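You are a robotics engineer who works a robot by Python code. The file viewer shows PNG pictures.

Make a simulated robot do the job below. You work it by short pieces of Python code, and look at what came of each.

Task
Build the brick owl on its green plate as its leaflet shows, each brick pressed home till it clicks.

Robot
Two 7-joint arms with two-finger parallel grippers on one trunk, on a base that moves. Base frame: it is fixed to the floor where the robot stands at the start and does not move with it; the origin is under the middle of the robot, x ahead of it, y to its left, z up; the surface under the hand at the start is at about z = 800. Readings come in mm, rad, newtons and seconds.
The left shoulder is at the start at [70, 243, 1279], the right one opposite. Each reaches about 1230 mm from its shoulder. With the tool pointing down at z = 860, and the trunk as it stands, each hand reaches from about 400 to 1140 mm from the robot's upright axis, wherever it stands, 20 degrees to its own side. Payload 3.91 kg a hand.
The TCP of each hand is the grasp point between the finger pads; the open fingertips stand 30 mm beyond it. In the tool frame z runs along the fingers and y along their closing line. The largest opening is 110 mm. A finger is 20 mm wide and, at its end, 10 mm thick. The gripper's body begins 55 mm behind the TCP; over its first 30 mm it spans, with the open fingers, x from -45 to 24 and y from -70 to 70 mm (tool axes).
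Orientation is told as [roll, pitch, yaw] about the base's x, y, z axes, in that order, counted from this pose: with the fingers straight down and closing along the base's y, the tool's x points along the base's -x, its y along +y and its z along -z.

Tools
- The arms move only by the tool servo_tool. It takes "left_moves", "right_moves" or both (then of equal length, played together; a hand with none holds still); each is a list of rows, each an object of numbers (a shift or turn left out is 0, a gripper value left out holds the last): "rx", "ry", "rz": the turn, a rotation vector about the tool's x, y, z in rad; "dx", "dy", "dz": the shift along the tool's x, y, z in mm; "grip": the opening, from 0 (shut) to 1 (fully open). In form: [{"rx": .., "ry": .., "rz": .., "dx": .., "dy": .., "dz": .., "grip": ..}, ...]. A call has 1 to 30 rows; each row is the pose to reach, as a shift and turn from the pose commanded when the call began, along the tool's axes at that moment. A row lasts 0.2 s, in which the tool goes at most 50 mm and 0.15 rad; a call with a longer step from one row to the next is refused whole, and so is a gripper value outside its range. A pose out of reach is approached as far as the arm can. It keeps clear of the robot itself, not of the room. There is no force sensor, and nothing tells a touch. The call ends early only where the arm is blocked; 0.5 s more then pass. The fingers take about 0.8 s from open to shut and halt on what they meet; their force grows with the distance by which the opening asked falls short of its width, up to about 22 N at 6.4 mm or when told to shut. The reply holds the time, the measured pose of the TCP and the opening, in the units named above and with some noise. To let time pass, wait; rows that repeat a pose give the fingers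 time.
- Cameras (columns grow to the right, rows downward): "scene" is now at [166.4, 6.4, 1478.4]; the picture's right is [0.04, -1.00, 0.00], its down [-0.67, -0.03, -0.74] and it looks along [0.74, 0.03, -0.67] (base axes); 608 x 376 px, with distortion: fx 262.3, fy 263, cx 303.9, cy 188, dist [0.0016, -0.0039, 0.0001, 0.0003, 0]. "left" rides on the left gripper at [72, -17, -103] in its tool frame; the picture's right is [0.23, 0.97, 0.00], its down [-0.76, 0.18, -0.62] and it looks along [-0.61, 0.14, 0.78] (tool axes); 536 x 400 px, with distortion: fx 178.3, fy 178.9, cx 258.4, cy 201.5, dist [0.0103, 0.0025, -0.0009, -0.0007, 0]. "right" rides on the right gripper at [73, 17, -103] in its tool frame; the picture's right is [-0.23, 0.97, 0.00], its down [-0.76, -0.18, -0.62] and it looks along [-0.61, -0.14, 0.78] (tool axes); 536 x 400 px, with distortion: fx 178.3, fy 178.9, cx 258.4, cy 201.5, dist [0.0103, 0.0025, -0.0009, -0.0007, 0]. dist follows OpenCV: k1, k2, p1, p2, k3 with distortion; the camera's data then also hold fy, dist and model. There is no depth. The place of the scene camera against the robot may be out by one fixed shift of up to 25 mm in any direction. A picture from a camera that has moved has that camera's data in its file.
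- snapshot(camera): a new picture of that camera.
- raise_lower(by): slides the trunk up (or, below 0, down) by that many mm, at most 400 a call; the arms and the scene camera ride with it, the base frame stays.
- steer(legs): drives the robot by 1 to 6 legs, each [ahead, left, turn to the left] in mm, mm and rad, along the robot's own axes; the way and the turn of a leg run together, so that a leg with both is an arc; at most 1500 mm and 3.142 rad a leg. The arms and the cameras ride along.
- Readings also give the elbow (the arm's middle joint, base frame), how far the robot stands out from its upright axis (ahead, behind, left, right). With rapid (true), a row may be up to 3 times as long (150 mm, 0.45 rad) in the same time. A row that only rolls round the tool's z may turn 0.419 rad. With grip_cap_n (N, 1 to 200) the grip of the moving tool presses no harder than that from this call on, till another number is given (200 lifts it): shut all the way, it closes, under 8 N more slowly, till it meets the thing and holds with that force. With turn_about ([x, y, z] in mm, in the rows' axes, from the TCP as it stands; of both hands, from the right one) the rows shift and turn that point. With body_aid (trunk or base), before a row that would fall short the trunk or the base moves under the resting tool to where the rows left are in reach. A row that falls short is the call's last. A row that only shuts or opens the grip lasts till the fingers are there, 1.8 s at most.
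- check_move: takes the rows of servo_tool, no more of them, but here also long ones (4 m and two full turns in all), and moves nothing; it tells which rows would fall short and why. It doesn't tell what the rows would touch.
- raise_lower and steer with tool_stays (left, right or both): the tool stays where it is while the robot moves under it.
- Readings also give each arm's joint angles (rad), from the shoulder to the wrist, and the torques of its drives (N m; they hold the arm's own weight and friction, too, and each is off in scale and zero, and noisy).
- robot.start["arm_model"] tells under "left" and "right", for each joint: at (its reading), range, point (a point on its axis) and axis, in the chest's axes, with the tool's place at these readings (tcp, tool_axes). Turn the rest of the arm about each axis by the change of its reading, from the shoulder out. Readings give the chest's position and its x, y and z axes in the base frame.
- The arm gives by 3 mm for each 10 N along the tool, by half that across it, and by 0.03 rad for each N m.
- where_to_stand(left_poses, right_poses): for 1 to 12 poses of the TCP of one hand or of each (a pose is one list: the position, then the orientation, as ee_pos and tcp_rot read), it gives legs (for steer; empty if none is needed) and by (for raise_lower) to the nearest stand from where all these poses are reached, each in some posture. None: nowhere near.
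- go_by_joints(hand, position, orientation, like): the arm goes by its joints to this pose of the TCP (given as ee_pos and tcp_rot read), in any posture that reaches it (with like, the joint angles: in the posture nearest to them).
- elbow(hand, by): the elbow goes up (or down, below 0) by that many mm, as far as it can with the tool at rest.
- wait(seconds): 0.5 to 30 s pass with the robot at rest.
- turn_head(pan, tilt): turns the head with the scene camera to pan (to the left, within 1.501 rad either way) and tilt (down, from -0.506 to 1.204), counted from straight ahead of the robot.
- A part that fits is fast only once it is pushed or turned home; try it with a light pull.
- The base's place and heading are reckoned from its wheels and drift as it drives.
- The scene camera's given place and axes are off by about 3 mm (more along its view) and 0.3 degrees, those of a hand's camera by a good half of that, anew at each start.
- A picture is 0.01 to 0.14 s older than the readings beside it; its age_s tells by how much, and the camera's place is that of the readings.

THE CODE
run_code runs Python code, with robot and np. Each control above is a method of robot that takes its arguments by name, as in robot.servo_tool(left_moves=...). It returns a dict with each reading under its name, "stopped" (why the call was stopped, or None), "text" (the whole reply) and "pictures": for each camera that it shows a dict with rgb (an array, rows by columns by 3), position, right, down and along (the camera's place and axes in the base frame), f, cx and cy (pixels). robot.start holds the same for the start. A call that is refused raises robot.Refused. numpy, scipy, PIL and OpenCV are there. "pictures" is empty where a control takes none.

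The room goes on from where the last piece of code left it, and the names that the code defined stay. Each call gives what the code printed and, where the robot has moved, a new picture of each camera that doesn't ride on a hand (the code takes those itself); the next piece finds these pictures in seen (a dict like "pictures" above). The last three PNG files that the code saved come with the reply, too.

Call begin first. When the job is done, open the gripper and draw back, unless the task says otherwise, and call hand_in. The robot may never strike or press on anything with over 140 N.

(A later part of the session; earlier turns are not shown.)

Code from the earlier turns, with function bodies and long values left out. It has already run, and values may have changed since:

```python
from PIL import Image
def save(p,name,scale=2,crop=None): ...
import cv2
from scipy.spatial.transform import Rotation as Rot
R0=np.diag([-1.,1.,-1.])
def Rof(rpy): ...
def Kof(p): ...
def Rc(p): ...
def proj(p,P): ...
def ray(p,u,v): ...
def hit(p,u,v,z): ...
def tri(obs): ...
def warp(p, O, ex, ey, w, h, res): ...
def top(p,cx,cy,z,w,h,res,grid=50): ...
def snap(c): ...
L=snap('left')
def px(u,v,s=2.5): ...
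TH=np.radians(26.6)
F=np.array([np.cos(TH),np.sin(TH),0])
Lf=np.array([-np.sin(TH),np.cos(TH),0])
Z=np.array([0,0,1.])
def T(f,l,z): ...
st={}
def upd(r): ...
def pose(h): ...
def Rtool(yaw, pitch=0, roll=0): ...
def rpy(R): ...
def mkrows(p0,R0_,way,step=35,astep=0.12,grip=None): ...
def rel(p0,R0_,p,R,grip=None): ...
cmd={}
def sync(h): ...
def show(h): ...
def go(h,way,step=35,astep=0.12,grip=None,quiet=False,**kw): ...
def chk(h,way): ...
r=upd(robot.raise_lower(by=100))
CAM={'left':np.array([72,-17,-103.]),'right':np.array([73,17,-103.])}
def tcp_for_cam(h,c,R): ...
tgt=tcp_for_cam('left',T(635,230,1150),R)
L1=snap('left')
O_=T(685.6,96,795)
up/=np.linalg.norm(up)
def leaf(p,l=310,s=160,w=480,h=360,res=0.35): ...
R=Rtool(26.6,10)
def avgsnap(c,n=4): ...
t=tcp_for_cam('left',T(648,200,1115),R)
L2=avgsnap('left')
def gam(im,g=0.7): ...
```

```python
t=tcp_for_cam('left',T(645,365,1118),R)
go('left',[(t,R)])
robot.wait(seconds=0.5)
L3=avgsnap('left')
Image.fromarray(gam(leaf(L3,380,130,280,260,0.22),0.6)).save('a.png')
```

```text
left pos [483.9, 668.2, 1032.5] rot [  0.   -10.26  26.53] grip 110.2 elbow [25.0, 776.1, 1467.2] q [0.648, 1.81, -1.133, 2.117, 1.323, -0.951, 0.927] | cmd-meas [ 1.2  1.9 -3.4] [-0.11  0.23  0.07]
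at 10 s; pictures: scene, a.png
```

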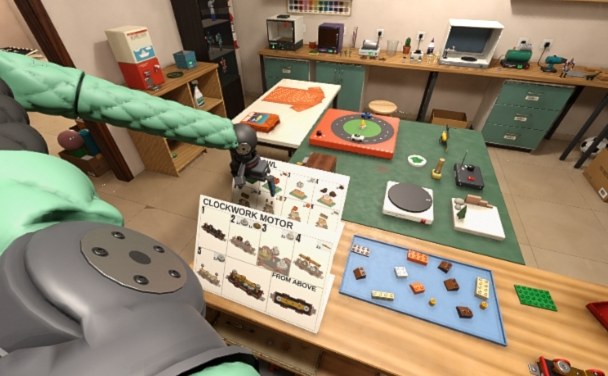

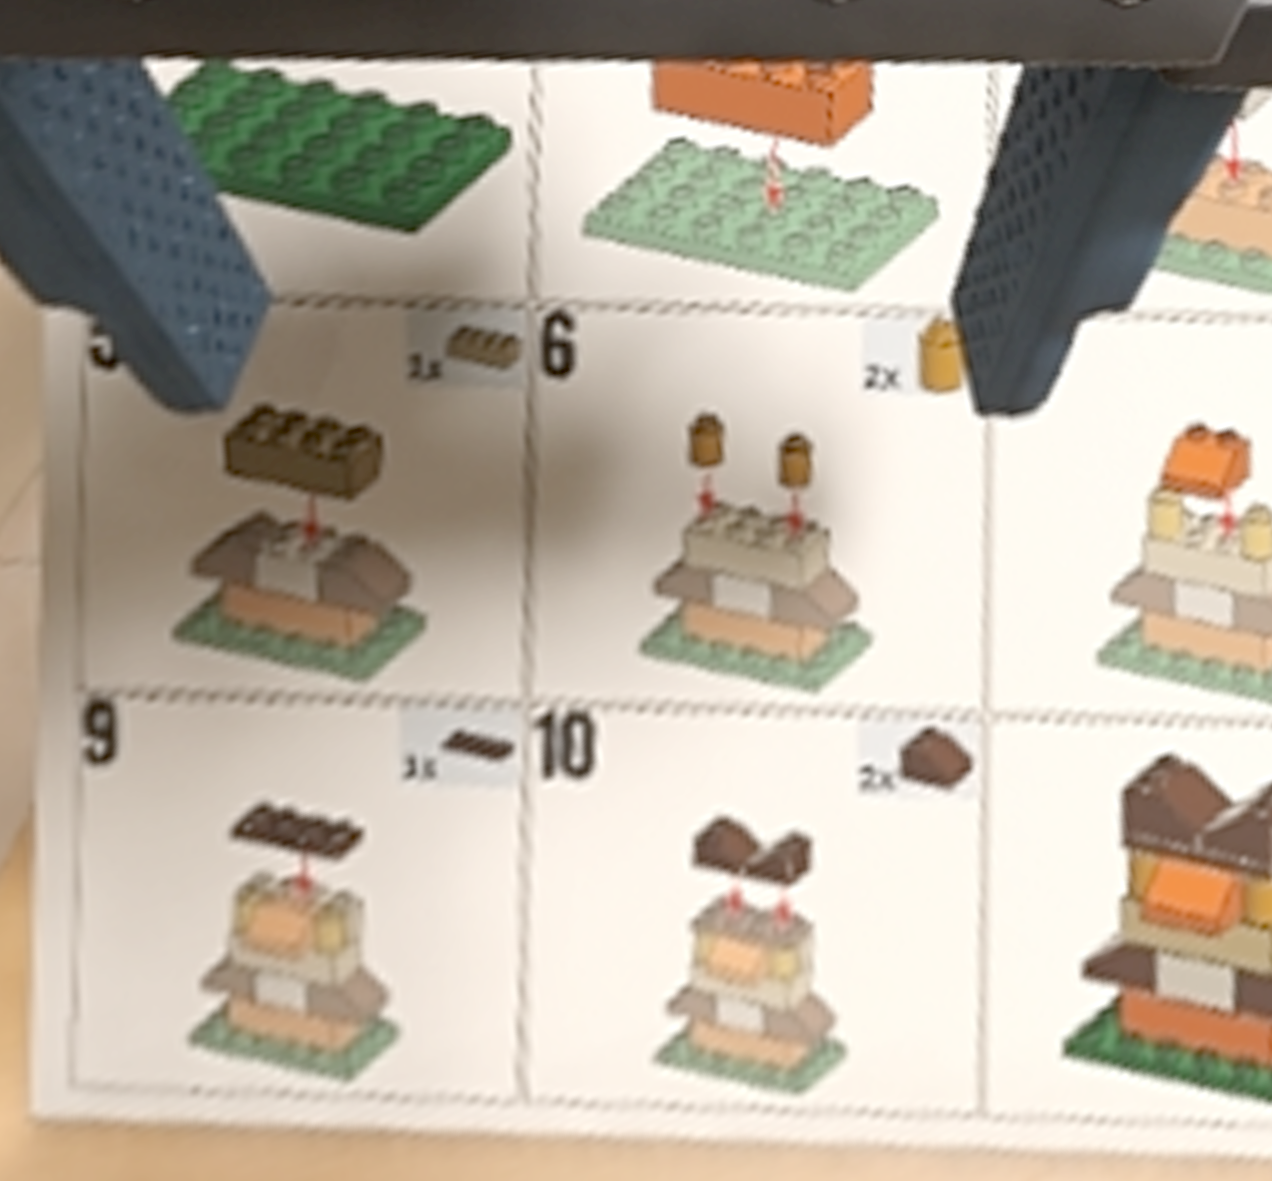

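```python
p,_=cmd['left']
go('left',[(p+Z*60-F*10,R),(p+Z*170-F*10,Rtool(26.6,0)),([680,300,1200],Rtool(0,0))])
upd(robot.turn_head(pan=-0.5,tilt=1.2))
save(snap('scene'),'a.png',2)
```

```text
left pos [678.7, 297.4, 1199.7] rot [ 0.06 -0.17  0.06] grip 110.2 elbow [367.8, 680.5, 1276.7] q [1.185, 1.007, -1.061, 2.066, 1.463, -1.819, 0.995] | cmd-meas [1.3 2.6 0.3] [-0.06  0.17 -0.06]
at 17 s; pictures: scene, a.png
```

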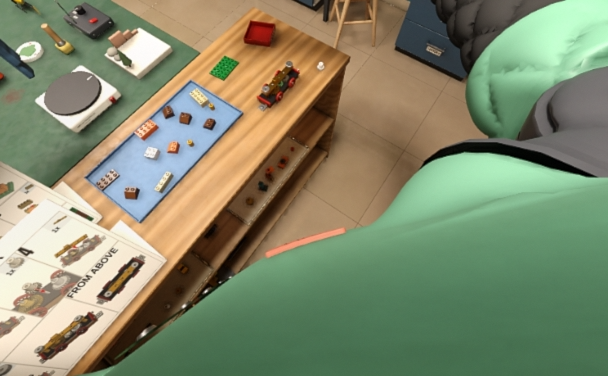

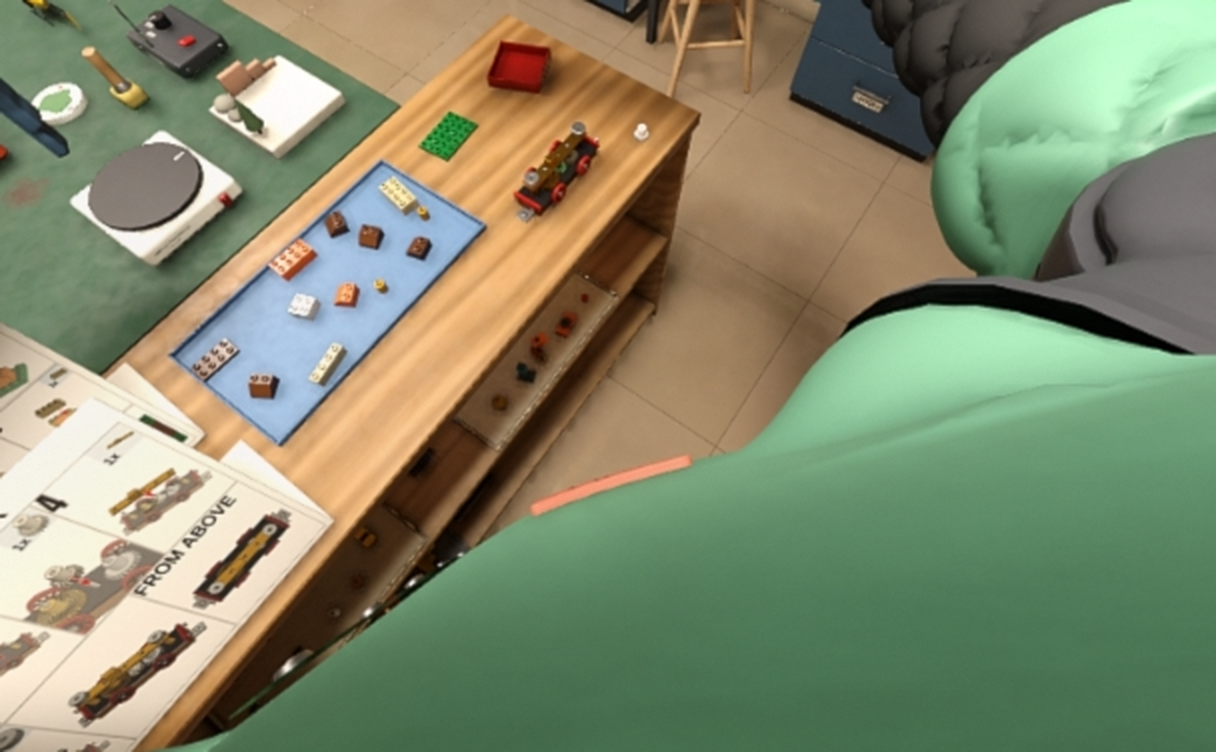

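```python
r=upd(robot.steer(legs=[[178,-392,0],[0,0,0.43]])); print(r['text'])
r=upd(robot.turn_head(pan=0.0,tilt=0.85))
S=snap('scene'); save(S,'a.png',2)
```

```text
time: 20.9
left_ee_pos: [675.4, 158.9, 1201.4]
left_tcp_rot: [0.002, -0.002, 0.423]
left_grip_width: 110.2
left_joint angles: [1.187, 1.004, -1.061, 2.066, 1.463, -1.82, 0.997]
left_joint torques: [37.44, 10.67, 15.53, 2.46, -0.17, -0.12, -0.17]
left_elbow: [239.9, 385.0, 1277.8]
right_ee_pos: [1024.0, -226.2, 1151.2]
right_tcp_rot: [-0.003, 0.002, 0.423]
right_grip_width: 109.9
right_joint angles: [1.189, 0.667, -1.079, 1.662, -1.861, 1.831, -2.258]
right_joint torques: [51.78, 8.0, 14.91, 3.49, -0.02, -0.01, 0.36]
right_elbow: [850.4, -689.3, 1232.5]
trunk travel left (down, up): [-824.0, 116.0]
robot x, y, heading: [174.1, -392.3, 0.422]
stands out: [901.0, 270.0, 775.0, 649.0]
chest position: [190.0, -383.2, 1379.1]
chest axes: [[0.9121, 0.41, -0.0101], [-0.41, 0.9121, -0.0001], [0.0092, 0.0042, 0.9999]]
head pan, tilt: [-0.499, 1.201]
at 22 s; pictures: scene, a.png
```

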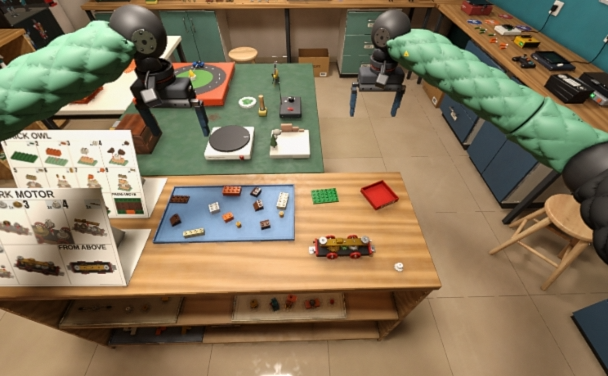

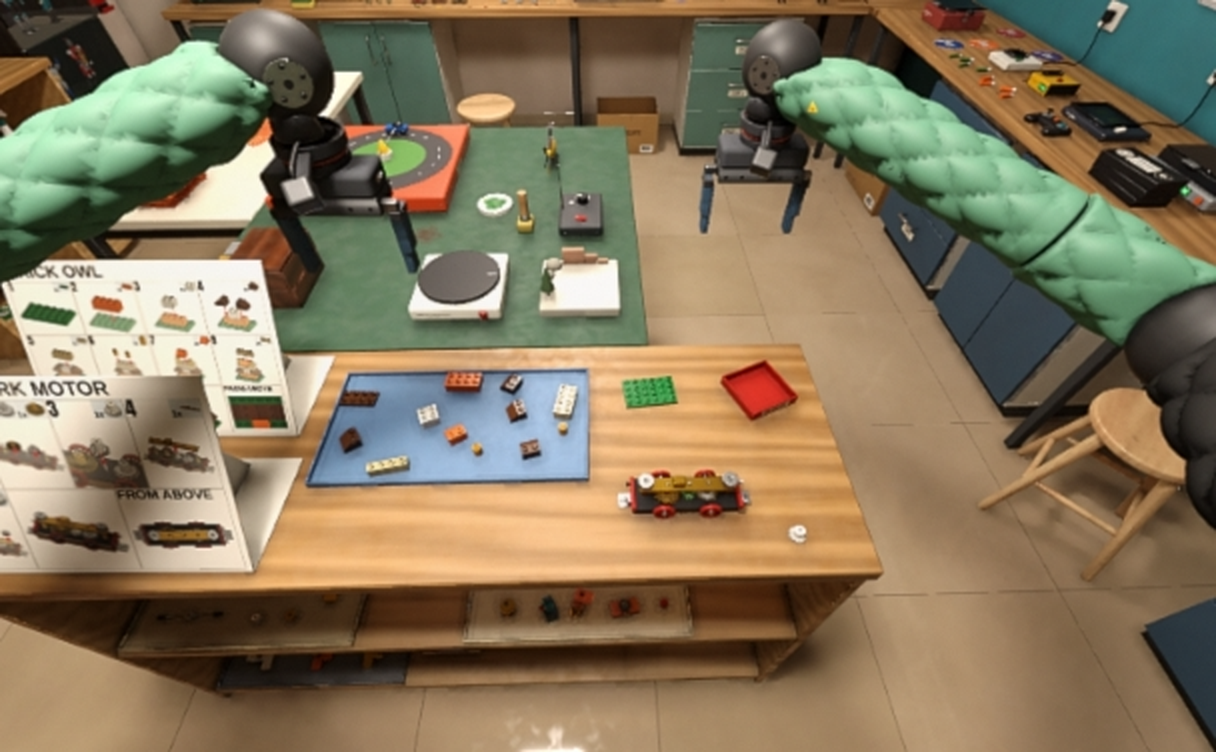

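```python
r=upd(robot.steer(legs=[[50,-30,0]]))
r=upd(robot.raise_lower(by=-80))
r=upd(robot.wait(seconds=1)); print(r['text'])
rb=st['robot x, y, heading']; WO=np.array([rb[0],rb[1],0]); WA=rb[2]
RW=Rot.from_euler('z',WA).as_matrix()
def pose(h): return RW.T@(np.array(st[h+'_ee_pos'])-WO),RW.T@Rof(st[h+'_tcp_rot'])
def snap(c):
    p=dict(robot.snapshot(camera=c)['pictures'][c])
    p['position']=RW.T@(np.array(p['position'])-WO)
    for k in('right','down','along'): p[k]=RW.T@np.array(p[k])
    return p
def show(h):
    p,R=pose(h)
    print(h,'pos',np.round(p,1),'rot',np.round(np.degrees(rpy(R)),2),'grip',st[h+'_grip_width'],'elb',np.round(RW.T@(np.array(st[h+'_elbow'])-WO)),'q',np.round(st[h+'_joint angles'],2),'| cmd-meas',np.round(cmd[h][0]-p,1),np.round(np.degrees(Rot.from_matrix(cmd[h][1]@R.T).as_rotvec()),2))
sync('left');sync('right');show('left');show('right')
S=snap('scene')
Image.fromarray(top(S,650,100,798,1000,600,0.8,50)).save('a.png')
```

```text
time: 26.5
left_ee_pos: [730.6, 153.3, 1119.7]
left_tcp_rot: [0.002, -0.002, 0.423]
left_grip_width: 110.2
left_joint angles: [1.189, 1.005, -1.063, 2.065, 1.464, -1.819, 0.995]
left_joint torques: [37.47, 9.38, 16.59, 2.5, -0.37, -0.26, 0.03]
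left_elbow: [292.5, 379.3, 1194.8]
right_ee_pos: [1077.7, -232.0, 1071.2]
right_tcp_rot: [-0.003, 0.001, 0.423]
right_grip_width: 109.9
right_joint angles: [1.192, 0.665, -1.08, 1.66, -1.861, 1.831, -2.258]
right_joint torques: [51.12, 7.78, 15.11, 3.08, -0.05, -0.22, 0.37]
right_elbow: [906.5, -697.4, 1150.6]
trunk travel left (down, up): [-744.0, 196.0]
robot x, y, heading: [234.0, -395.0, 0.42]
stands out: [901.0, 270.0, 777.0, 647.0]
chest position: [244.6, -389.5, 1296.6]
chest axes: [[0.9123, 0.4094, -0.0098], [-0.4094, 0.9124, -0.001], [0.0085, 0.0049, 1.0]]
head pan, tilt: [-0.002, 0.85]
left pos [ 677.   298.2 1119.7] rot [ 0.11 -0.11  0.17] grip 110.2 elb [ 369.  683. 1195.] q [ 1.19  1.   -1.06  2.06  1.46 -1.82  1.  ] | cmd-meas [0. 0. 0.] [0. 0. 0.]
right pos [ 836.8 -195.2 1071.2] rot [-0.17  0.06  0.17] grip 109.9 elb [ 491. -550. 1151.] q [ 1.19  0.66 -1.08  1.66 -1.86  1.83 -2.26] | cmd-meas [0. 0. 0.] [0. 0. 0.]
at 27 s; pictures: scene, a.png
```

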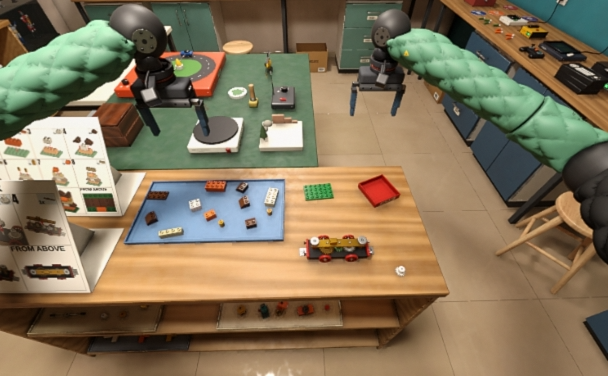

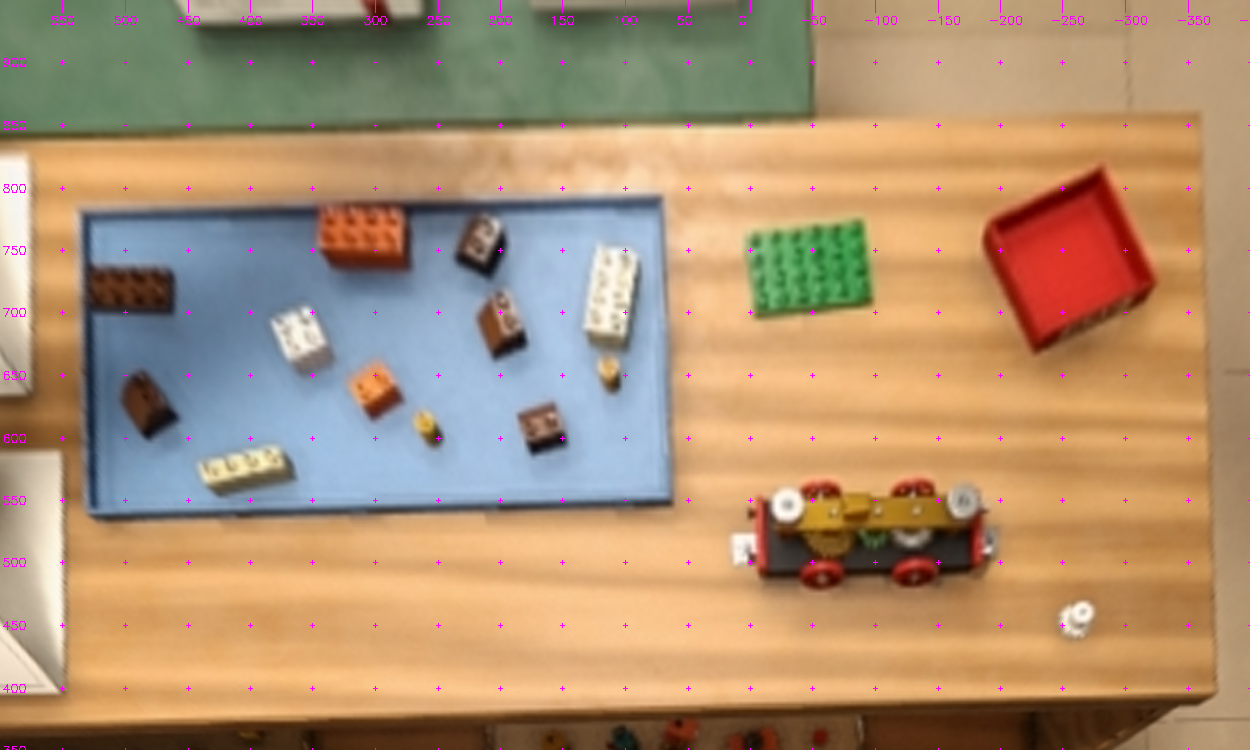

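```python
go('right',[([720,-360,1071],Rtool(0))])
go('left',[([735,-47,1000],Rtool(0)),([735,-47,900],Rtool(0))])
def settle(t=0.5): upd(robot.wait(seconds=t))
def look(h,n=3,t=0.5):
    ps=[];rs=[]
    settle(t)
    p=avgsnap(h,n); p['tp'],p['tR']=pose(h); p['grip']=st[h+'_grip_width']
    return p
P1=look('left'); show('left')
def rot180(p,name,scale=3,crop=None):
    im=Image.fromarray(p['rgb'])
    if crop: im=im.crop(crop)
    im=im.resize((int(im.width*scale),int(im.height*scale)),Image.BICUBIC).rotate(180); im.save(name)
save(P1,'a.png',2.5)
Image.fromarray(top(P1,735,-47,804,160,130,0.15,10)).save('b.png')
```

```text
right pos [ 718.7 -364.1 1076.8] rot [-0.17  0.06  0.06] grip 109.9 elb [ 344. -697. 1191.] q [ 1.13  1.06 -1.07  1.94 -1.74  1.74 -2.33] | cmd-meas [ 1.3  4.1 -5.8] [ 0.17 -0.06 -0.06]
left pos [733.8 -45.  901.8] rot [ 0.17 -0.11  0.17] grip 110.2 elb [ 530.  422. 1079.] q [ 1.12  0.4  -1.37  1.7   1.15 -1.63  1.25] | cmd-meas [ 1.2 -2.  -1.8] [-0.17  0.11 -0.17]
left pos [733.7 -45.2 901.8] rot [ 0.17 -0.11  0.17] grip 110.2 elb [ 530.  422. 1079.] q [ 1.12  0.4  -1.37  1.7   1.15 -1.63  1.25] | cmd-meas [ 1.3 -1.8 -1.8] [-0.17  0.11 -0.17]
at 33 s; pictures: scene, a.png, b.png
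```

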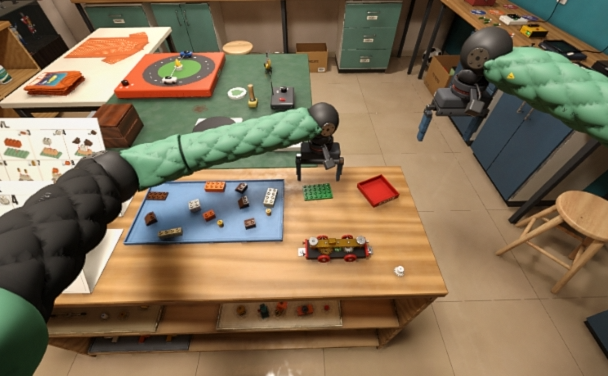

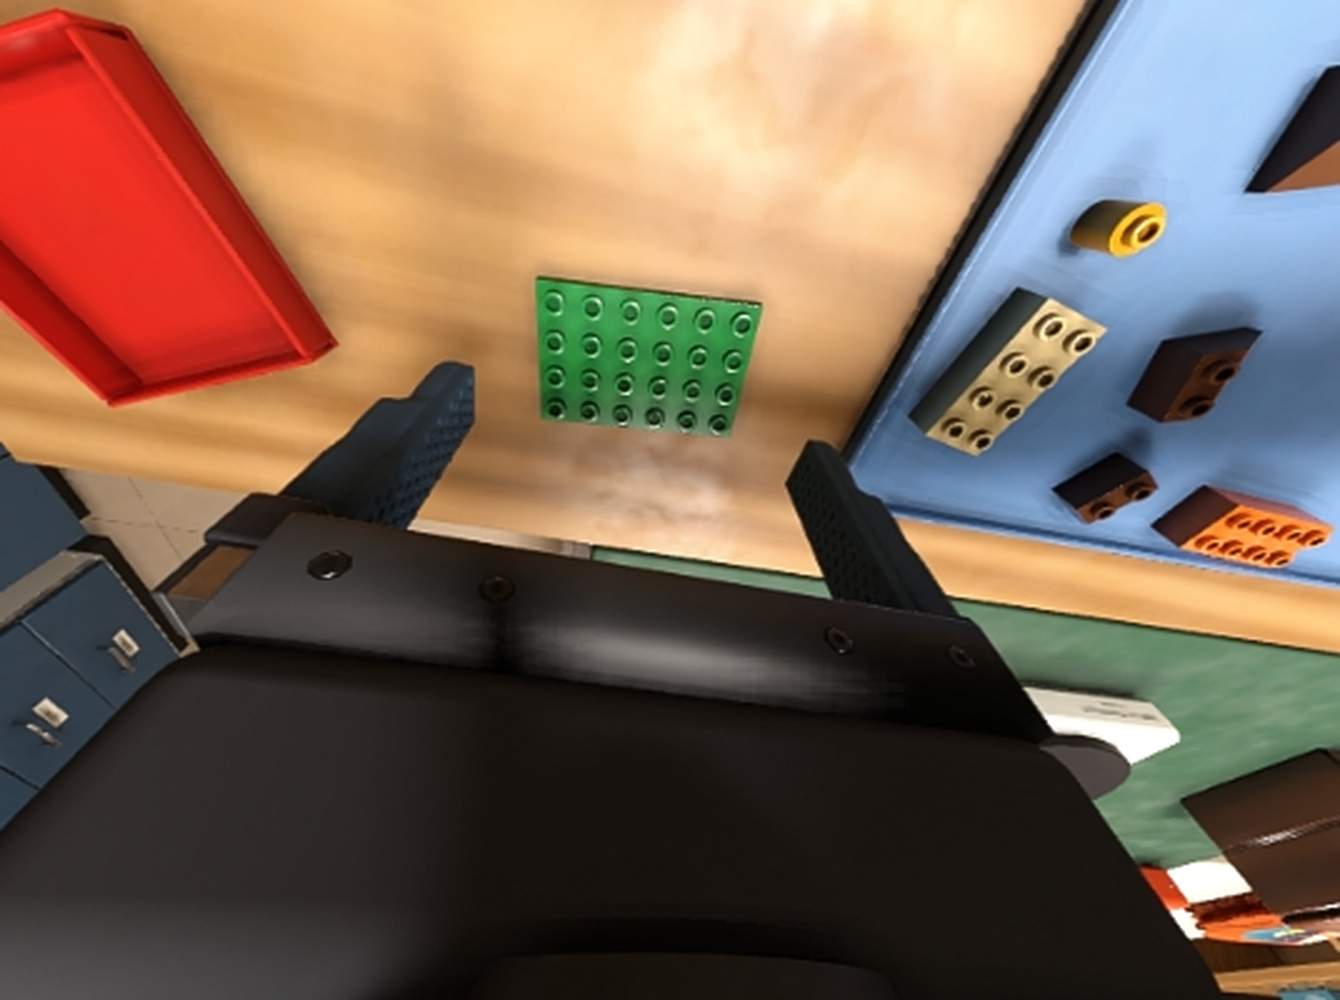

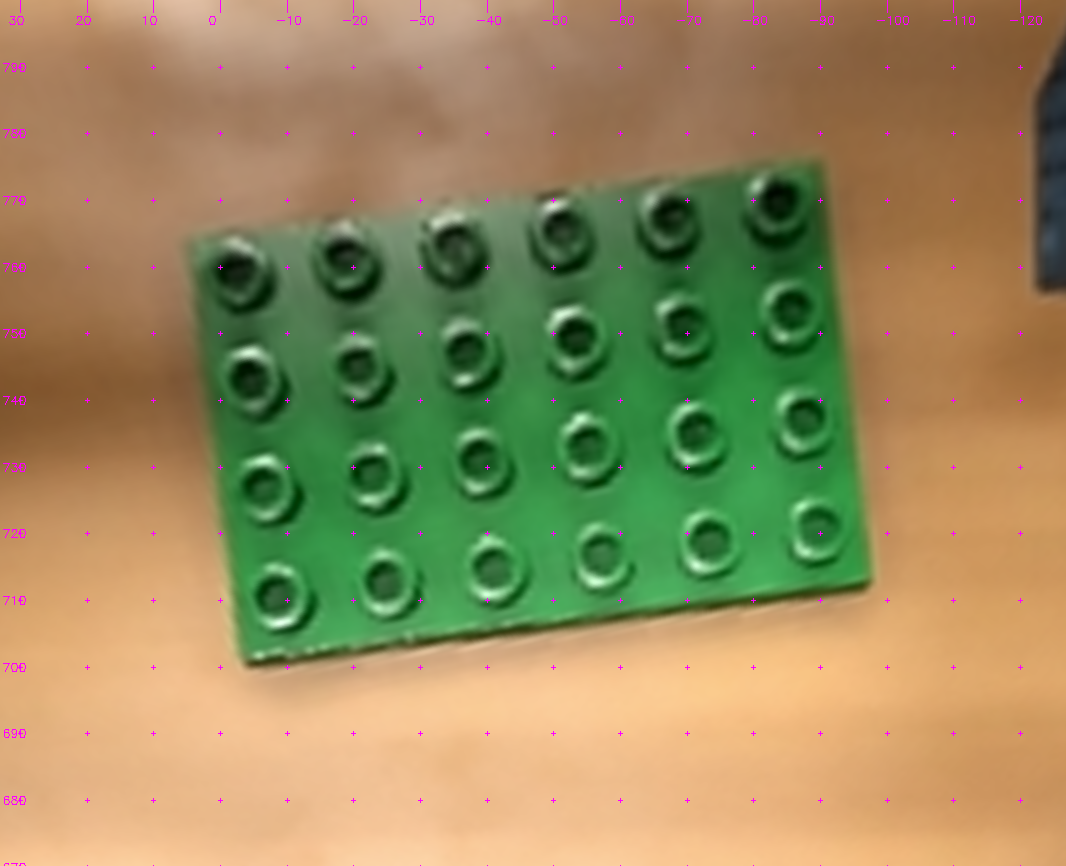

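```python
def camtool(p):
    return p['tR'].T@(p['position']-p['tp']), Rc(p)@p['tR']
ps=[snap('left') for i in range(6)]
print(np.round([q['position'] for q in ps],2)); print(np.round([q['along'] for q in ps],4))
for i in range(5):
    settle(); print(np.round(pose('left')[0],2),st['left_tcp_rot'])
cal=[P1]
for pos,Rr_ in [([735,-47,850],Rtool(7)),([735,-47,850],Rtool(50)),([735,-47,850],Rtool(97)),([735,-47,900],Rtool(97)),([760,-47,870],Rtool(7,0)),([735,-47,850],Rtool(-40)),([735,-47,850],Rtool(-83)),([735,-47,900],Rtool(-83)),([735,-47,860],Rtool(7,20)),([735,-47,860],Rtool(7,-15)),([735,-47,950],Rtool(7))]:
    if not go('left',[(pos,Rr_)],quiet=True): break
    cal.append(look('left')); show('left')
print([np.round(camtool(p)[0],2) for p in cal])
ims=[top(p,739,-46,804,130,100,0.4,0) for p in cal]
Image.fromarray(np.vstack([np.hstack(ims[i:i+4]) for i in (0,4,8)])).save('a.png')
```

```text
[[ 660.95  -63.75 1004.7 ]
 [ 660.95  -63.75 1004.7 ]
 [ 660.95  -63.75 1004.7 ]
 [ 660.95  -63.75 1004.7 ]
 [ 660.95  -63.75 1004.7 ]
 [ 660.95  -63.75 1004.7 ]]
[[ 0.6075  0.1469 -0.7807]
 [ 0.6075  0.1469 -0.7807]
 [ 0.6075  0.1469 -0.7807]
 [ 0.6075  0.1469 -0.7807]
 [ 0.6075  0.1469 -0.7807]
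 [ 0.6075  0.1469 -0.7807]]
[733.73 -45.22 901.9 ] [0.003, -0.002, 0.423]
[733.73 -45.22 901.9 ] [0.003, -0.002, 0.423]
[733.73 -45.22 901.9 ] [0.003, -0.002, 0.423]
[733.73 -45.22 901.9 ] [0.003, -0.002, 0.423]
[733.73 -45.22 901.9 ] [0.003, -0.002, 0.423]
left pos [732.7 -45.8 852.2] rot [0.29 0.11 6.99] grip 110.2 elb [ 524.  415. 1056.] q [ 1.07  0.39 -1.39  1.66  1.1  -1.59  1.35] | cmd-meas [ 2.3 -1.2 -2.2] [-0.27 -0.15  0.01]
left pos [735.8 -45.9 851.1] rot [ 0.06 -0.   50.08] grip 110.2 elb [ 503.  402. 1024.] q [ 0.99  0.37 -1.28  1.66  1.02 -1.66  2.05] | cmd-meas [-0.8 -1.1 -1.1] [-0.04 -0.04 -0.08]
left pos [735.4 -46.9 851.3] rot [ 0.23 -0.23 97.  ] grip 110.2 elb [487. 390. 986.] q [ 0.9   0.34 -1.16  1.65  0.94 -1.74  2.82] | cmd-meas [-0.4 -0.1 -1.3] [-0.2  -0.26 -0.  ]
left pos [736.2 -45.6 899.7] rot [ 0.23 -0.23 97.  ] grip 110.2 elb [ 500.  392. 1002.] q [ 0.94  0.34 -1.13  1.7   0.98 -1.8   2.84] | cmd-meas [-1.2 -1.4  0.3] [-0.2  -0.26 -0.  ]
left pos [760.6 -46.1 870.3] rot [0.11 0.29 6.99] grip 110.2 elb [ 533.  405. 1068.] q [ 1.09  0.37 -1.36  1.61  1.13 -1.61  1.31] | cmd-meas [-0.6 -0.9 -0.3] [-0.08 -0.3   0.01]
left pos [736.1 -48.  851. ] rot [ -0.     0.34 -39.88] grip 110.2 elb [ 534.  415. 1086.] q [ 1.13  0.39 -1.47  1.65  1.16 -1.53  0.55] | cmd-meas [-1.1  1.  -1. ] [-0.22 -0.26 -0.12]
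left pos [736.2 -46.9 851.7] rot [  0.     0.4  -82.96] grip 110.2 elb [ 547.  417. 1114.] q [ 1.2   0.4  -1.57  1.65  1.22 -1.47 -0.17] | cmd-meas [-1.2 -0.1 -1.7] [-0.4  -0.05 -0.04]
left pos [736.  -47.  902.8] rot [ -0.11   0.46 -83.08] grip 110.2 elb [ 551.  419. 1138.] q [ 1.24  0.41 -1.53  1.7   1.25 -1.52 -0.16] | cmd-meas [-1.  -0.  -2.8] [-0.44 -0.17  0.08]
left pos [736.1 -46.5 861.6] rot [  0.   -19.82   6.82] grip 110.2 elb [ 509.  424. 1036.] q [ 1.02  0.41 -1.39  1.8   0.72 -1.57  1.43] | cmd-meas [-1.1 -0.5 -1.6] [ 0.02 -0.17  0.18]
left pos [736.2 -46.8 863. ] rot [ 0.23 14.95  6.99] grip 110.2 elb [ 515.  392. 1029.] q [ 1.    0.34 -1.24  1.54  1.27 -1.75  1.24] | cmd-meas [-1.2 -0.2 -3. ] [-0.23  0.02  0.07]
left pos [735.2 -46.8 951. ] rot [-0.06  0.29  6.99] grip 110.2 elb [ 529.  412. 1069.] q [ 1.09  0.38 -1.24  1.73  1.14 -1.76  1.36] | cmd-meas [-0.2 -0.2 -1. ] [ 0.09 -0.28  0.01]
[array([  72.63,  -18.01, -103.1 ]), array([  73.09,  -18.16, -103.55]), array([  73.  ,  -16.27, -104.72]), array([  73.29,  -16.71, -103.96]), array([  73.08,  -15.78, -104.56]), array([  73.56,  -19.31, -104.57]), array([  72.28,  -17.49, -104.97]), array([  71.02,  -17.39, -103.91]), array([  73.  ,  -17.64, -102.78]), array([  74.01,  -17.88, -105.23]), array([  73.46,  -18.16, -102.38]), array([  74.04,  -17.7 , -104.31])]
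at 61 s; pictures: scene, a.png
```

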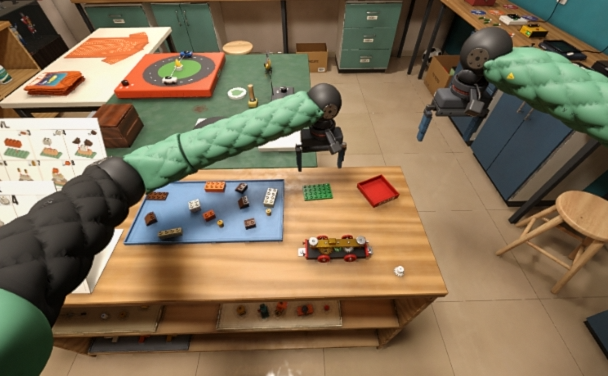

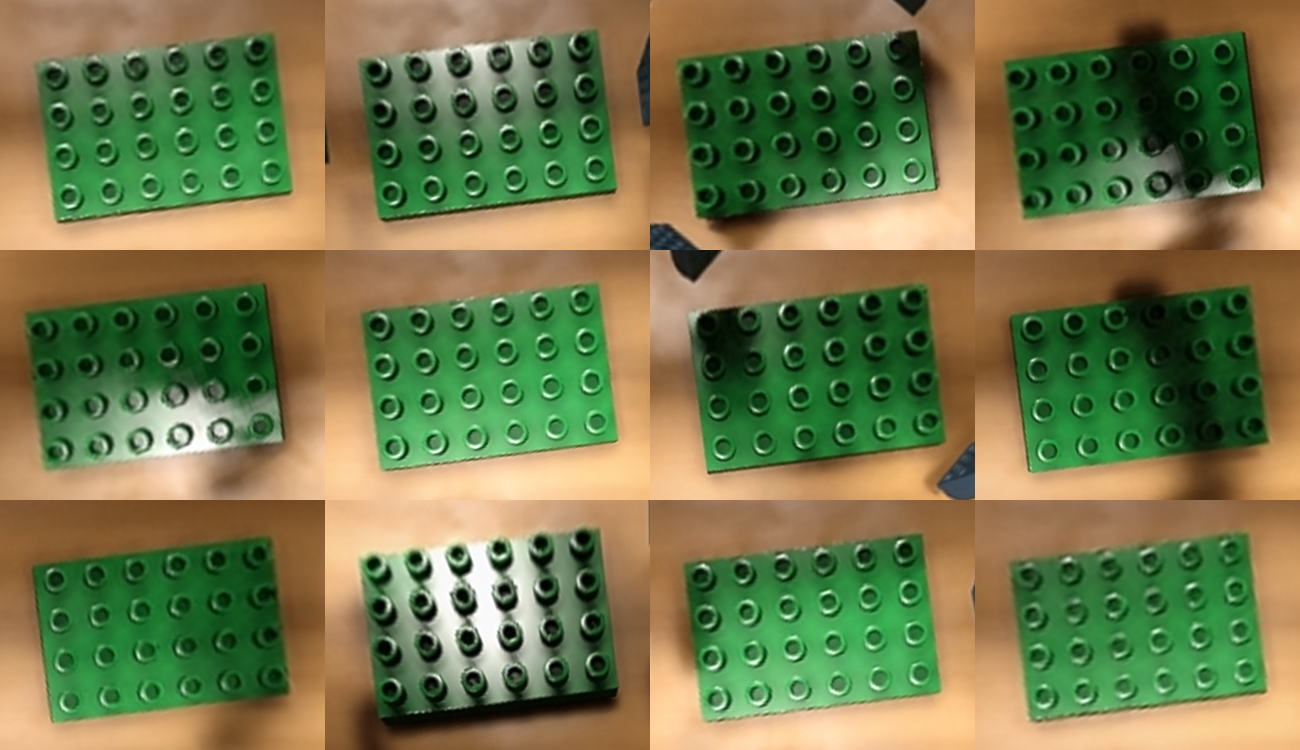

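```python
from scipy.optimize import least_squares
from scipy.spatial import ConvexHull
from scipy.ndimage import map_coordinates, gaussian_filter
DIM=dict(P=16.,cl=0.2,H=19.2,Hp=6.4,sr=4.8,sh=3.6,lip=3.4,Hb=4.0,rr=7.8)
def hull(V):
    h=ConvexHull(V); E=np.unique(np.round(h.equations,6),axis=0); return E
def prism(cx,cy,r,z0,z1,n=12):
    a=np.arange(n)*2*np.pi/n
    E=[[np.cos(t),np.sin(t),0,-(np.cos(t)*cx+np.sin(t)*cy+r*0.97)] for t in a]+[[0,0,1,-z1],[0,0,-1,z0]]
    return np.array(E)
class Model:
    # origin: centre of the footprint at the bottom. x: rows (nx), y: columns (ny). slope: low side toward -x
    def __init__(s,kind,nx=2,ny=2,h=None,studs=True):
        D=DIM;P=D['P'];s.kind=kind;s.segs=[];s.circ=[];s.cyl=[];s.parts=[]
        a=nx*P/2-D['cl']/2;b=ny*P/2-D['cl']/2;h=h or D['H'];s.h=h;s.a=a;s.b=b
        if kind=='round':
            s.parts.append(prism(0,0,D['rr'],0,h,24));s.circ+=[(0,0,D['rr'],0,1.),(0,0,D['rr'],h,1.)];s.cyl.append((0,0,D['rr'],0,h));sp=[(0,0)]
        else:
            if kind=='box':
                prof=[(-a,0),(a,0),(a,h),(-a,h)];sp=[((i-(nx-1)/2)*P,(j-(ny-1)/2)*P) for i in range(nx) for j in range(ny)]
            else:
                prof=[(-a,0),(a,0),(a,h),(0,h),(-a,D['lip'])];sp=[(P/2,-P/2),(P/2,P/2)]
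            V=[]
            for k,(x,z) in enumerate(prof):
                x2,z2=prof[(k+1)%len(prof)]
                s.segs+=[((x,-b,z),(x,b,z)),((x,-b,z),(x2,-b,z2)),((x,b,z),(x2,b,z2))];V+=[(x,-b,z),(x,b,z)]
            s.parts.append(hull(np.array(V)))
        s.sp=sp
        for x,y in sp:
            s.parts.append(prism(x,y,D['sr'],h,h+D['sh']))
            if studs: s.circ.append((x,y,D['sr'],h+D['sh'],0.5))
    def samples(s,o,ds=1.5):
        Pn=[];Tn=[];W=[]
        segs=list(s.segs)
        for cx,cy,r,z0,z1 in s.cyl:
            d=o[:2]-[cx,cy];n=np.linalg.norm(d)
            if n>r*1.2:
                for sg in(1,-1):
                    t=np.arctan2(d[1],d[0])+sg*np.arccos(r/n);x,y=cx+r*np.cos(t),cy+r*np.sin(t);segs.append(((x,y,z0),(x,y,z1)))
        for A,B in segs:
            A=np.array(A,float);B=np.array(B,float);Ln=np.linalg.norm(B-A)
            if Ln<4: continue
            t=np.arange(1.5,Ln-1.4,ds)/Ln
            Pn.append(A+t[:,None]*(B-A));Tn.append(np.tile((B-A)/Ln,(len(t),1)));W.append(np.ones(len(t)))
        for cx,cy,r,z,w in s.circ:
            n=int(2*np.pi*r/ds);t=np.arange(n)*2*np.pi/n
            Pn.append(np.stack([cx+r*np.cos(t),cy+r*np.sin(t),np.full(n,z)],1));Tn.append(np.stack([-np.sin(t),np.cos(t),0*t],1));W.append(np.full(n,w))
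        return np.vstack(Pn),np.vstack(Tn),np.concatenate(W)
def blocked(parts,Pn,o,eps=0.15):
    # is the ray from point to o through any convex part (shrunk by eps)?
    out=np.zeros(len(Pn),bool);d=o-Pn
    for E in parts:
        num=-(Pn@E[:,:3].T+E[:,3]+eps);den=d@E[:,:3].T
        with np.errstate(divide='ignore',invalid='ignore'): t=num/den
        t0=np.max(np.where(den<-1e-9,t,0),1);t1=np.min(np.where(den>1e-9,t,1),1)
        par=np.any((np.abs(den)<=1e-9)&(num<0),1)
        out|=(np.maximum(t0,0)<np.minimum(t1,1))&~par
    return out
def H4(R=np.eye(3),t=(0,0,0)):
    M=np.eye(4);M[:3,:3]=R;M[:3,3]=t;return M
def Hp(x,y,z,yaw=0,rx=0,ry=0): return H4(Rot.from_euler('xyz',[rx,ry,yaw],degrees=True).as_matrix(),(x,y,z))
def Hv(v): return H4(Rot.from_rotvec(v[3:6]).as_matrix(),v[:3])
inv=np.linalg.inv
def ap(M,P): return np.asarray(P)@M[:3,:3].T+M[:3,3]
def Hcam(p): return H4(Rc(p).T,p['position'])
def orth(M):
    U,_,Vt=np.linalg.svd(M[:3,:3]);return H4(U@Vt,M[:3,3])
def setcam(p,M):
    q=dict(p);q['position']=M[:3,3].copy();q['right'],q['down'],q['along']=M[:3,:3].T.copy();return q
def vis_samples(p,objs,which,occ=(),ds=1.5):
    o=np.array(p['position']);out=[]
    for k in which:
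        m,M=objs[k];Pn,Tn,W=m.samples(ap(inv(M),o),ds);Pw=ap(M,Pn);ok=np.ones(len(Pn),bool)
        for j,(m2,M2) in enumerate(list(objs)+list(occ)):
            Mi=inv(M2);ok&=~blocked(m2.parts,ap(Mi,Pw),ap(Mi,o))
        uv=proj(p,Pw);ok&=(uv[:,0]>4)&(uv[:,0]<p['rgb'].shape[1]-5)&(uv[:,1]>4)&(uv[:,1]<p['rgb'].shape[0]-5)
        out.append((Pn[ok],Tn[ok],W[ok]))
    return out
def measure(p,Pw,Tw,rng,g=0.8):
    if 'fl' not in p: p['fl']=255*(p['rgb'].astype(np.float32)/255)**g
    uv=proj(p,Pw);t=proj(p,Pw+Tw*0.1)-uv;t/=np.linalg.norm(t,axis=1,keepdims=True)+1e-9;n=np.stack([-t[:,1],t[:,0]],1)
    s=np.arange(-rng-1,rng+1.01,0.125);prof=0
    for a in(-1.,-0.5,0,0.5,1.):
        q=(uv[:,None]+s[None,:,None]*n[:,None]+a*t[:,None]).astype(np.float32)
        prof=prof+cv2.remap(p['fl'],q[...,0],q[...,1],cv2.INTER_CUBIC)/5
    G=np.linalg.norm(prof[:,8:]-prof[:,:-8],axis=2);s2=s[4:-4]
    G=gaussian_filter(G,(0,1.5))
    pk=np.zeros_like(G,bool);pk[:,1:-1]=(G[:,1:-1]>=G[:,:-2])&(G[:,1:-1]>=G[:,2:])
    sc=np.where(pk,G*np.exp(-0.5*(s2/(rng*0.8))**2),0);i=sc.argmax(1);gm=G[np.arange(len(i)),i]*(sc.max(1)>0)
    w=np.clip((gm-5)/25,0,1)
    return uv+s2[i][:,None]*n,n,w
def fit(build,x0,prior=None,rngs=(4,3,2,1.5,1.2),ds=1.5,verbose=True,mask=None):
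    # build(x) -> list of (picture, objs, which, occluders)
    x=np.array(x0,float)
    for rng in rngs:
        data=[]
        for vi,(p,objs,which,occ) in enumerate(build(x)):
            for k,(Pn,Tn,W) in zip(which,vis_samples(p,objs,which,occ,ds)):
                if len(Pn)==0: continue
                M=objs[k][1];q,n,w=measure(p,ap(M,Pn),Tn@M[:3,:3].T,rng);w=w*W;ok=w>0
                data.append((vi,k,Pn[ok],q[ok],n[ok],np.sqrt(w[ok])))
        def res(x,raw=False):
            B=build(x);r=[]
            for vi,k,Pn,q,n,w in data:
                if len(Pn)==0: continue
                p,objs=B[vi][:2];e=np.sum((proj(p,ap(objs[k][1],Pn))-q)*n,1)
                c=rng*0.25;r.append(e if raw else w*np.sign(e)*c*np.sqrt(np.log1p((e/c)**2))/0.4)
            if raw: return r
            if prior is not None: r.append(np.atleast_1d(prior(x)))
            return np.concatenate(r)
        sol=least_squares(res,x,x_scale='jac',max_nfev=15,diff_step=None);x=sol.x
    r=res(x,True)
    if verbose: print('n',sum(map(len,r)),'median |e| px',np.round([np.median(np.abs(e)) for e in r],2))
    return x
def overlay(p,objs,occ=(),scale=7,half=(70,60),centre=None,g=0.75,which=None,dots=True):
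    which=range(len(objs)) if which is None else which
    c=proj(p,centre if centre is not None else ap(objs[-1][1],[0,0,10]))[0]
    u0,v0=c[0]-half[0],c[1]-half[1]
    A=np.array([[1/scale,0,u0],[0,1/scale,v0]])
    im=gam(cv2.warpAffine(p['rgb'],A,(int(2*half[0]*scale),int(2*half[1]*scale)),flags=cv2.INTER_CUBIC|cv2.WARP_INVERSE_MAP),g).copy()
    if dots:
        for k,(Pn,Tn,W) in zip(which,vis_samples(p,objs,which,occ,1.5)):
            if len(Pn)==0: continue
            for u,v in (proj(p,ap(objs[k][1],Pn))-[u0,v0])*scale:
                cv2.circle(im,(int(round(u*4)),int(round(v*4))),5,[(255,0,255),(0,255,255),(255,255,0)][k%3],-1,cv2.LINE_AA,2)
    # turn so that world up is roughly up
    upv=proj(p,(np.array(centre) if centre is not None else ap(objs[-1][1],[0,0,10]))+[0,0,5])[0]-c
    if upv[1]>0: im=im[::-1,::-1]
    return np.ascontiguousarray(im)
def sv(im,name): Image.fromarray(im).save(name)
plate=Model('box',4,6,h=4.0)
Mp0=Hp(738.5,-46.5,800,7)
def b1(x): 
    dM=Hv(x[4:10]); M=Hp(*x[:4])
    return [(setcam(p,Hcam(p)@dM),[(plate,M)],[0],()) for p in cal]
for p in cal: measure(p,np.array([[735,-47,800.]]),np.array([[1,0,0.]]),2)
x=fit(b1,[738.5,-46.5,800,7,0,0,0,0,0,0],prior=lambda x:np.r_[x[4:7]/3,x[7:10]/0.01],ds=2)
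print(np.round(x,4))
B=b1(x)
sv(np.vstack([np.hstack([overlay(*B[i][:2],scale=4,half=(80,60)) for i in ii]) for ii in((1,3),(7,9))]),'a.png')
```

```text
n 6621 median |e| px [0.38 0.62 0.38 0.37 0.53 0.38 0.57 0.56 0.5  0.42 0.41 0.51]
[ 7.379323e+02 -4.514650e+01  8.026950e+02  6.020300e+00  2.713000e+00
  4.210000e-02 -1.753900e+00 -6.300000e-03 -1.190000e-02  1.350000e-02]
at 61 s; pictures: a.png
```

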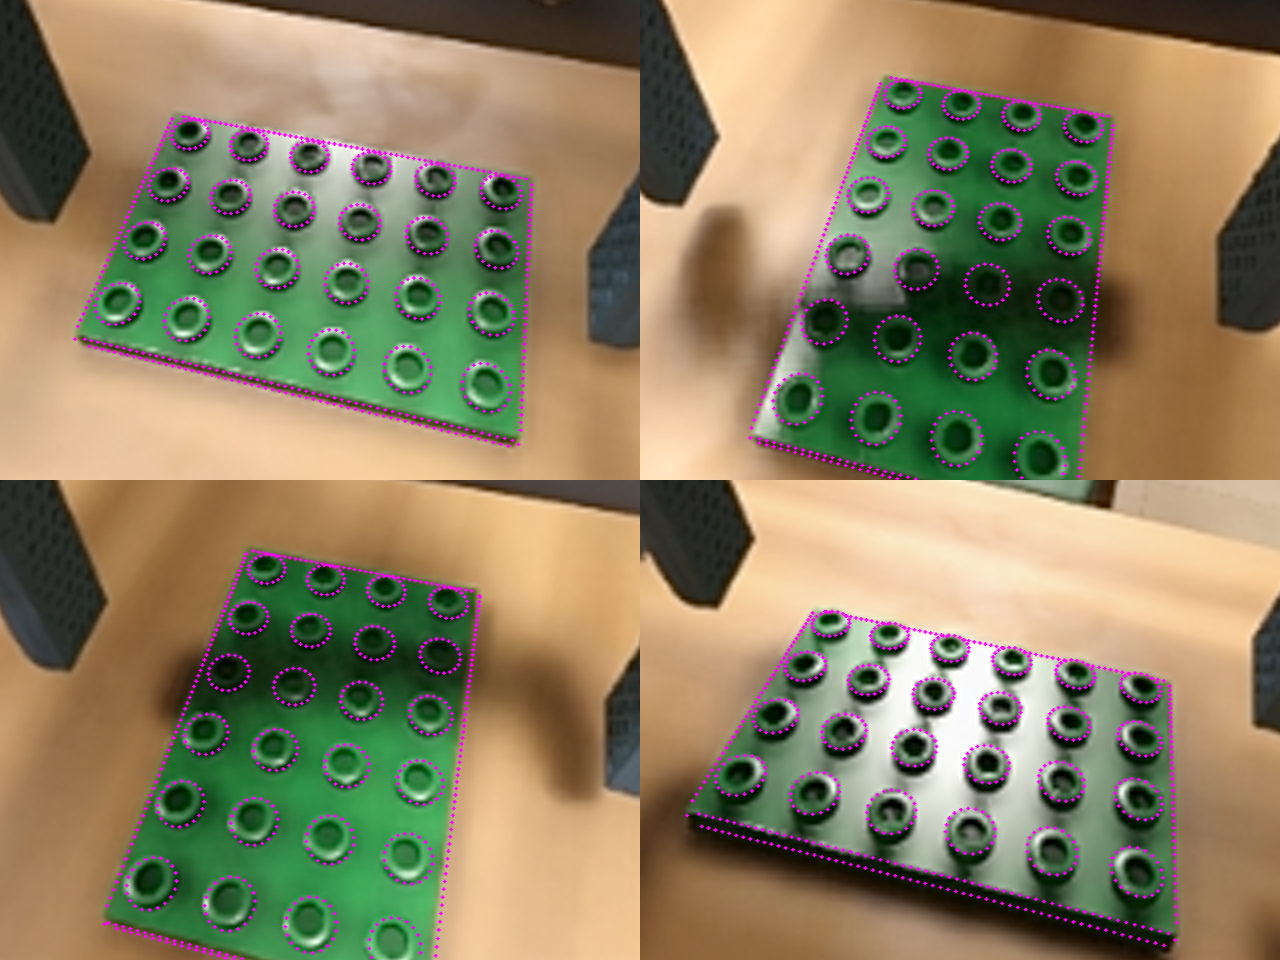

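```python
class Bits(Model):
    def __init__(s,segs=(),circ=(),parts=()): s.segs=list(segs);s.circ=list(circ);s.parts=list(parts);s.cyl=[]
def platebits(hb,sh,ri,ro):
    m=Model('box',4,6,h=hb)
    topm=Bits([g for g in m.segs if g[0][2]>0 and g[1][2]>0],parts=m.parts[:1]+[prism(x,y,4.6,hb,hb+sh-0.6) for x,y in m.sp])
    bot=Bits([g for g in m.segs if g[0][2]==0 and g[1][2]==0])
    inn=Bits(circ=[(x,y,ri,hb+sh,1) for x,y in m.sp]); out=Bits(circ=[(x,y,ro,hb+sh,0.3) for x,y in m.sp])
    return topm,bot,inn,out
pb=platebits(5.5,3.6,2.7,4.6)
x1=x.copy(); M0=Hp(x1[0],x1[1],x1[2]+4-5.5,x1[3]); dM=Hv(x1[4:10])
camfit=[]
for i,p in enumerate(cal):
    def b2(x):
        q=setcam(p,Hv0(x[:6])@Hcam(p)@dM)
        return [(q,[(pb[0],M0),(pb[1],M0@Hp(0,0,x[6])),(pb[2],M0@Hp(0,0,x[7])),(pb[3],M0@Hp(0,0,x[8]))],[0,1,2,3],())]
    C=H4(t=M0[:3,3]);Hv0=lambda v:C@Hv(v)@inv(C)
    xx=fit(b2,np.zeros(9),prior=lambda x:np.r_[x[:3]/2,x[3:6]/0.01,x[6:]/2],rngs=(2.5,2,1.5,1.2),ds=1.5)
    print(i,np.round(xx[:3],2),np.round(np.degrees(xx[3:6]),2),np.round(xx[6:],2)); camfit.append(b2(xx)[0])
sv(np.vstack([np.hstack([overlay(*camfit[i][:2],scale=8,half=(45,35),centre=[715,-47,805]) for i in ii]) for ii in((1,3),(7,9))]),'a.png')
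sv(overlay(*camfit[9][:2],scale=14,half=(45,35),centre=[715,-47,805],dots=False),'b.png')
```

```text
n 1099 median |e| px [0.18 0.19 0.19 0.29]
0 [0.94 0.43 1.79] [-0.   -1.37 -0.2 ] [5.32 4.38 0.11]
n 1113 median |e| px [0.17 0.16 0.29 0.25]
1 [0.89 0.23 0.48] [-0.24 -0.1  -0.11] [5.46 3.42 0.02]
n 851 median |e| px [0.22 0.11 0.18 0.21]
2 [ 0.22 -0.98 -0.83] [-0.08  0.45  0.14] [ 3.54  1.47 -2.52]
n 957 median |e| px [0.16 0.08 0.18 0.2 ]
3 [-0.12 -0.36  0.63] [-0.46 -0.19 -0.09] [-0.51  1.05  0.96]
n 665 median |e| px [0.18 0.07 0.3 ]
4 [ 0.69 -1.61  1.05] [-1.77  0.07 -0.08] [ 4.09  0.   -1.66]
n 834 median |e| px [0.18 0.08 0.22 0.3 ]
5 [0.24 0.07 0.98] [ 0.11  0.51 -0.1 ] [ 4.33  1.95 -2.28]
n 1018 median |e| px [0.2  0.08 0.2  0.3 ]
6 [-0.08  0.85  0.04] [ 0.13  0.78 -0.18] [2.14 1.41 1.33]
n 1017 median |e| px [0.17 0.07 0.19 0.16]
7 [-0.68  0.24  0.79] [ 0.7   0.08 -0.05] [4.63 2.04 1.93]
n 1026 median |e| px [0.17 0.07 0.17 0.31]
8 [-0.55 -0.24  1.15] [ 0.93 -0.28  0.02] [3.36 2.   1.68]
n 962 median |e| px [0.17 0.24 0.19 0.33]
9 [ 0.49  0.19 -0.53] [-0.28  0.13 -0.11] [-2.16  0.81  0.62]
n 831 median |e| px [0.19 0.08 0.18 0.43]
10 [ 0.24 -0.05  0.14] [ 0.21  0.44 -0.11] [ 2.05  2.01 -2.72]
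n 856 median |e| px [0.19 0.07 0.17 0.31]
11 [-0.01  0.03  0.88] [-0.05  0.21 -0.18] [ 3.85  3.94 -1.8 ]
at 61 s; pictures: a.png, b.png
```

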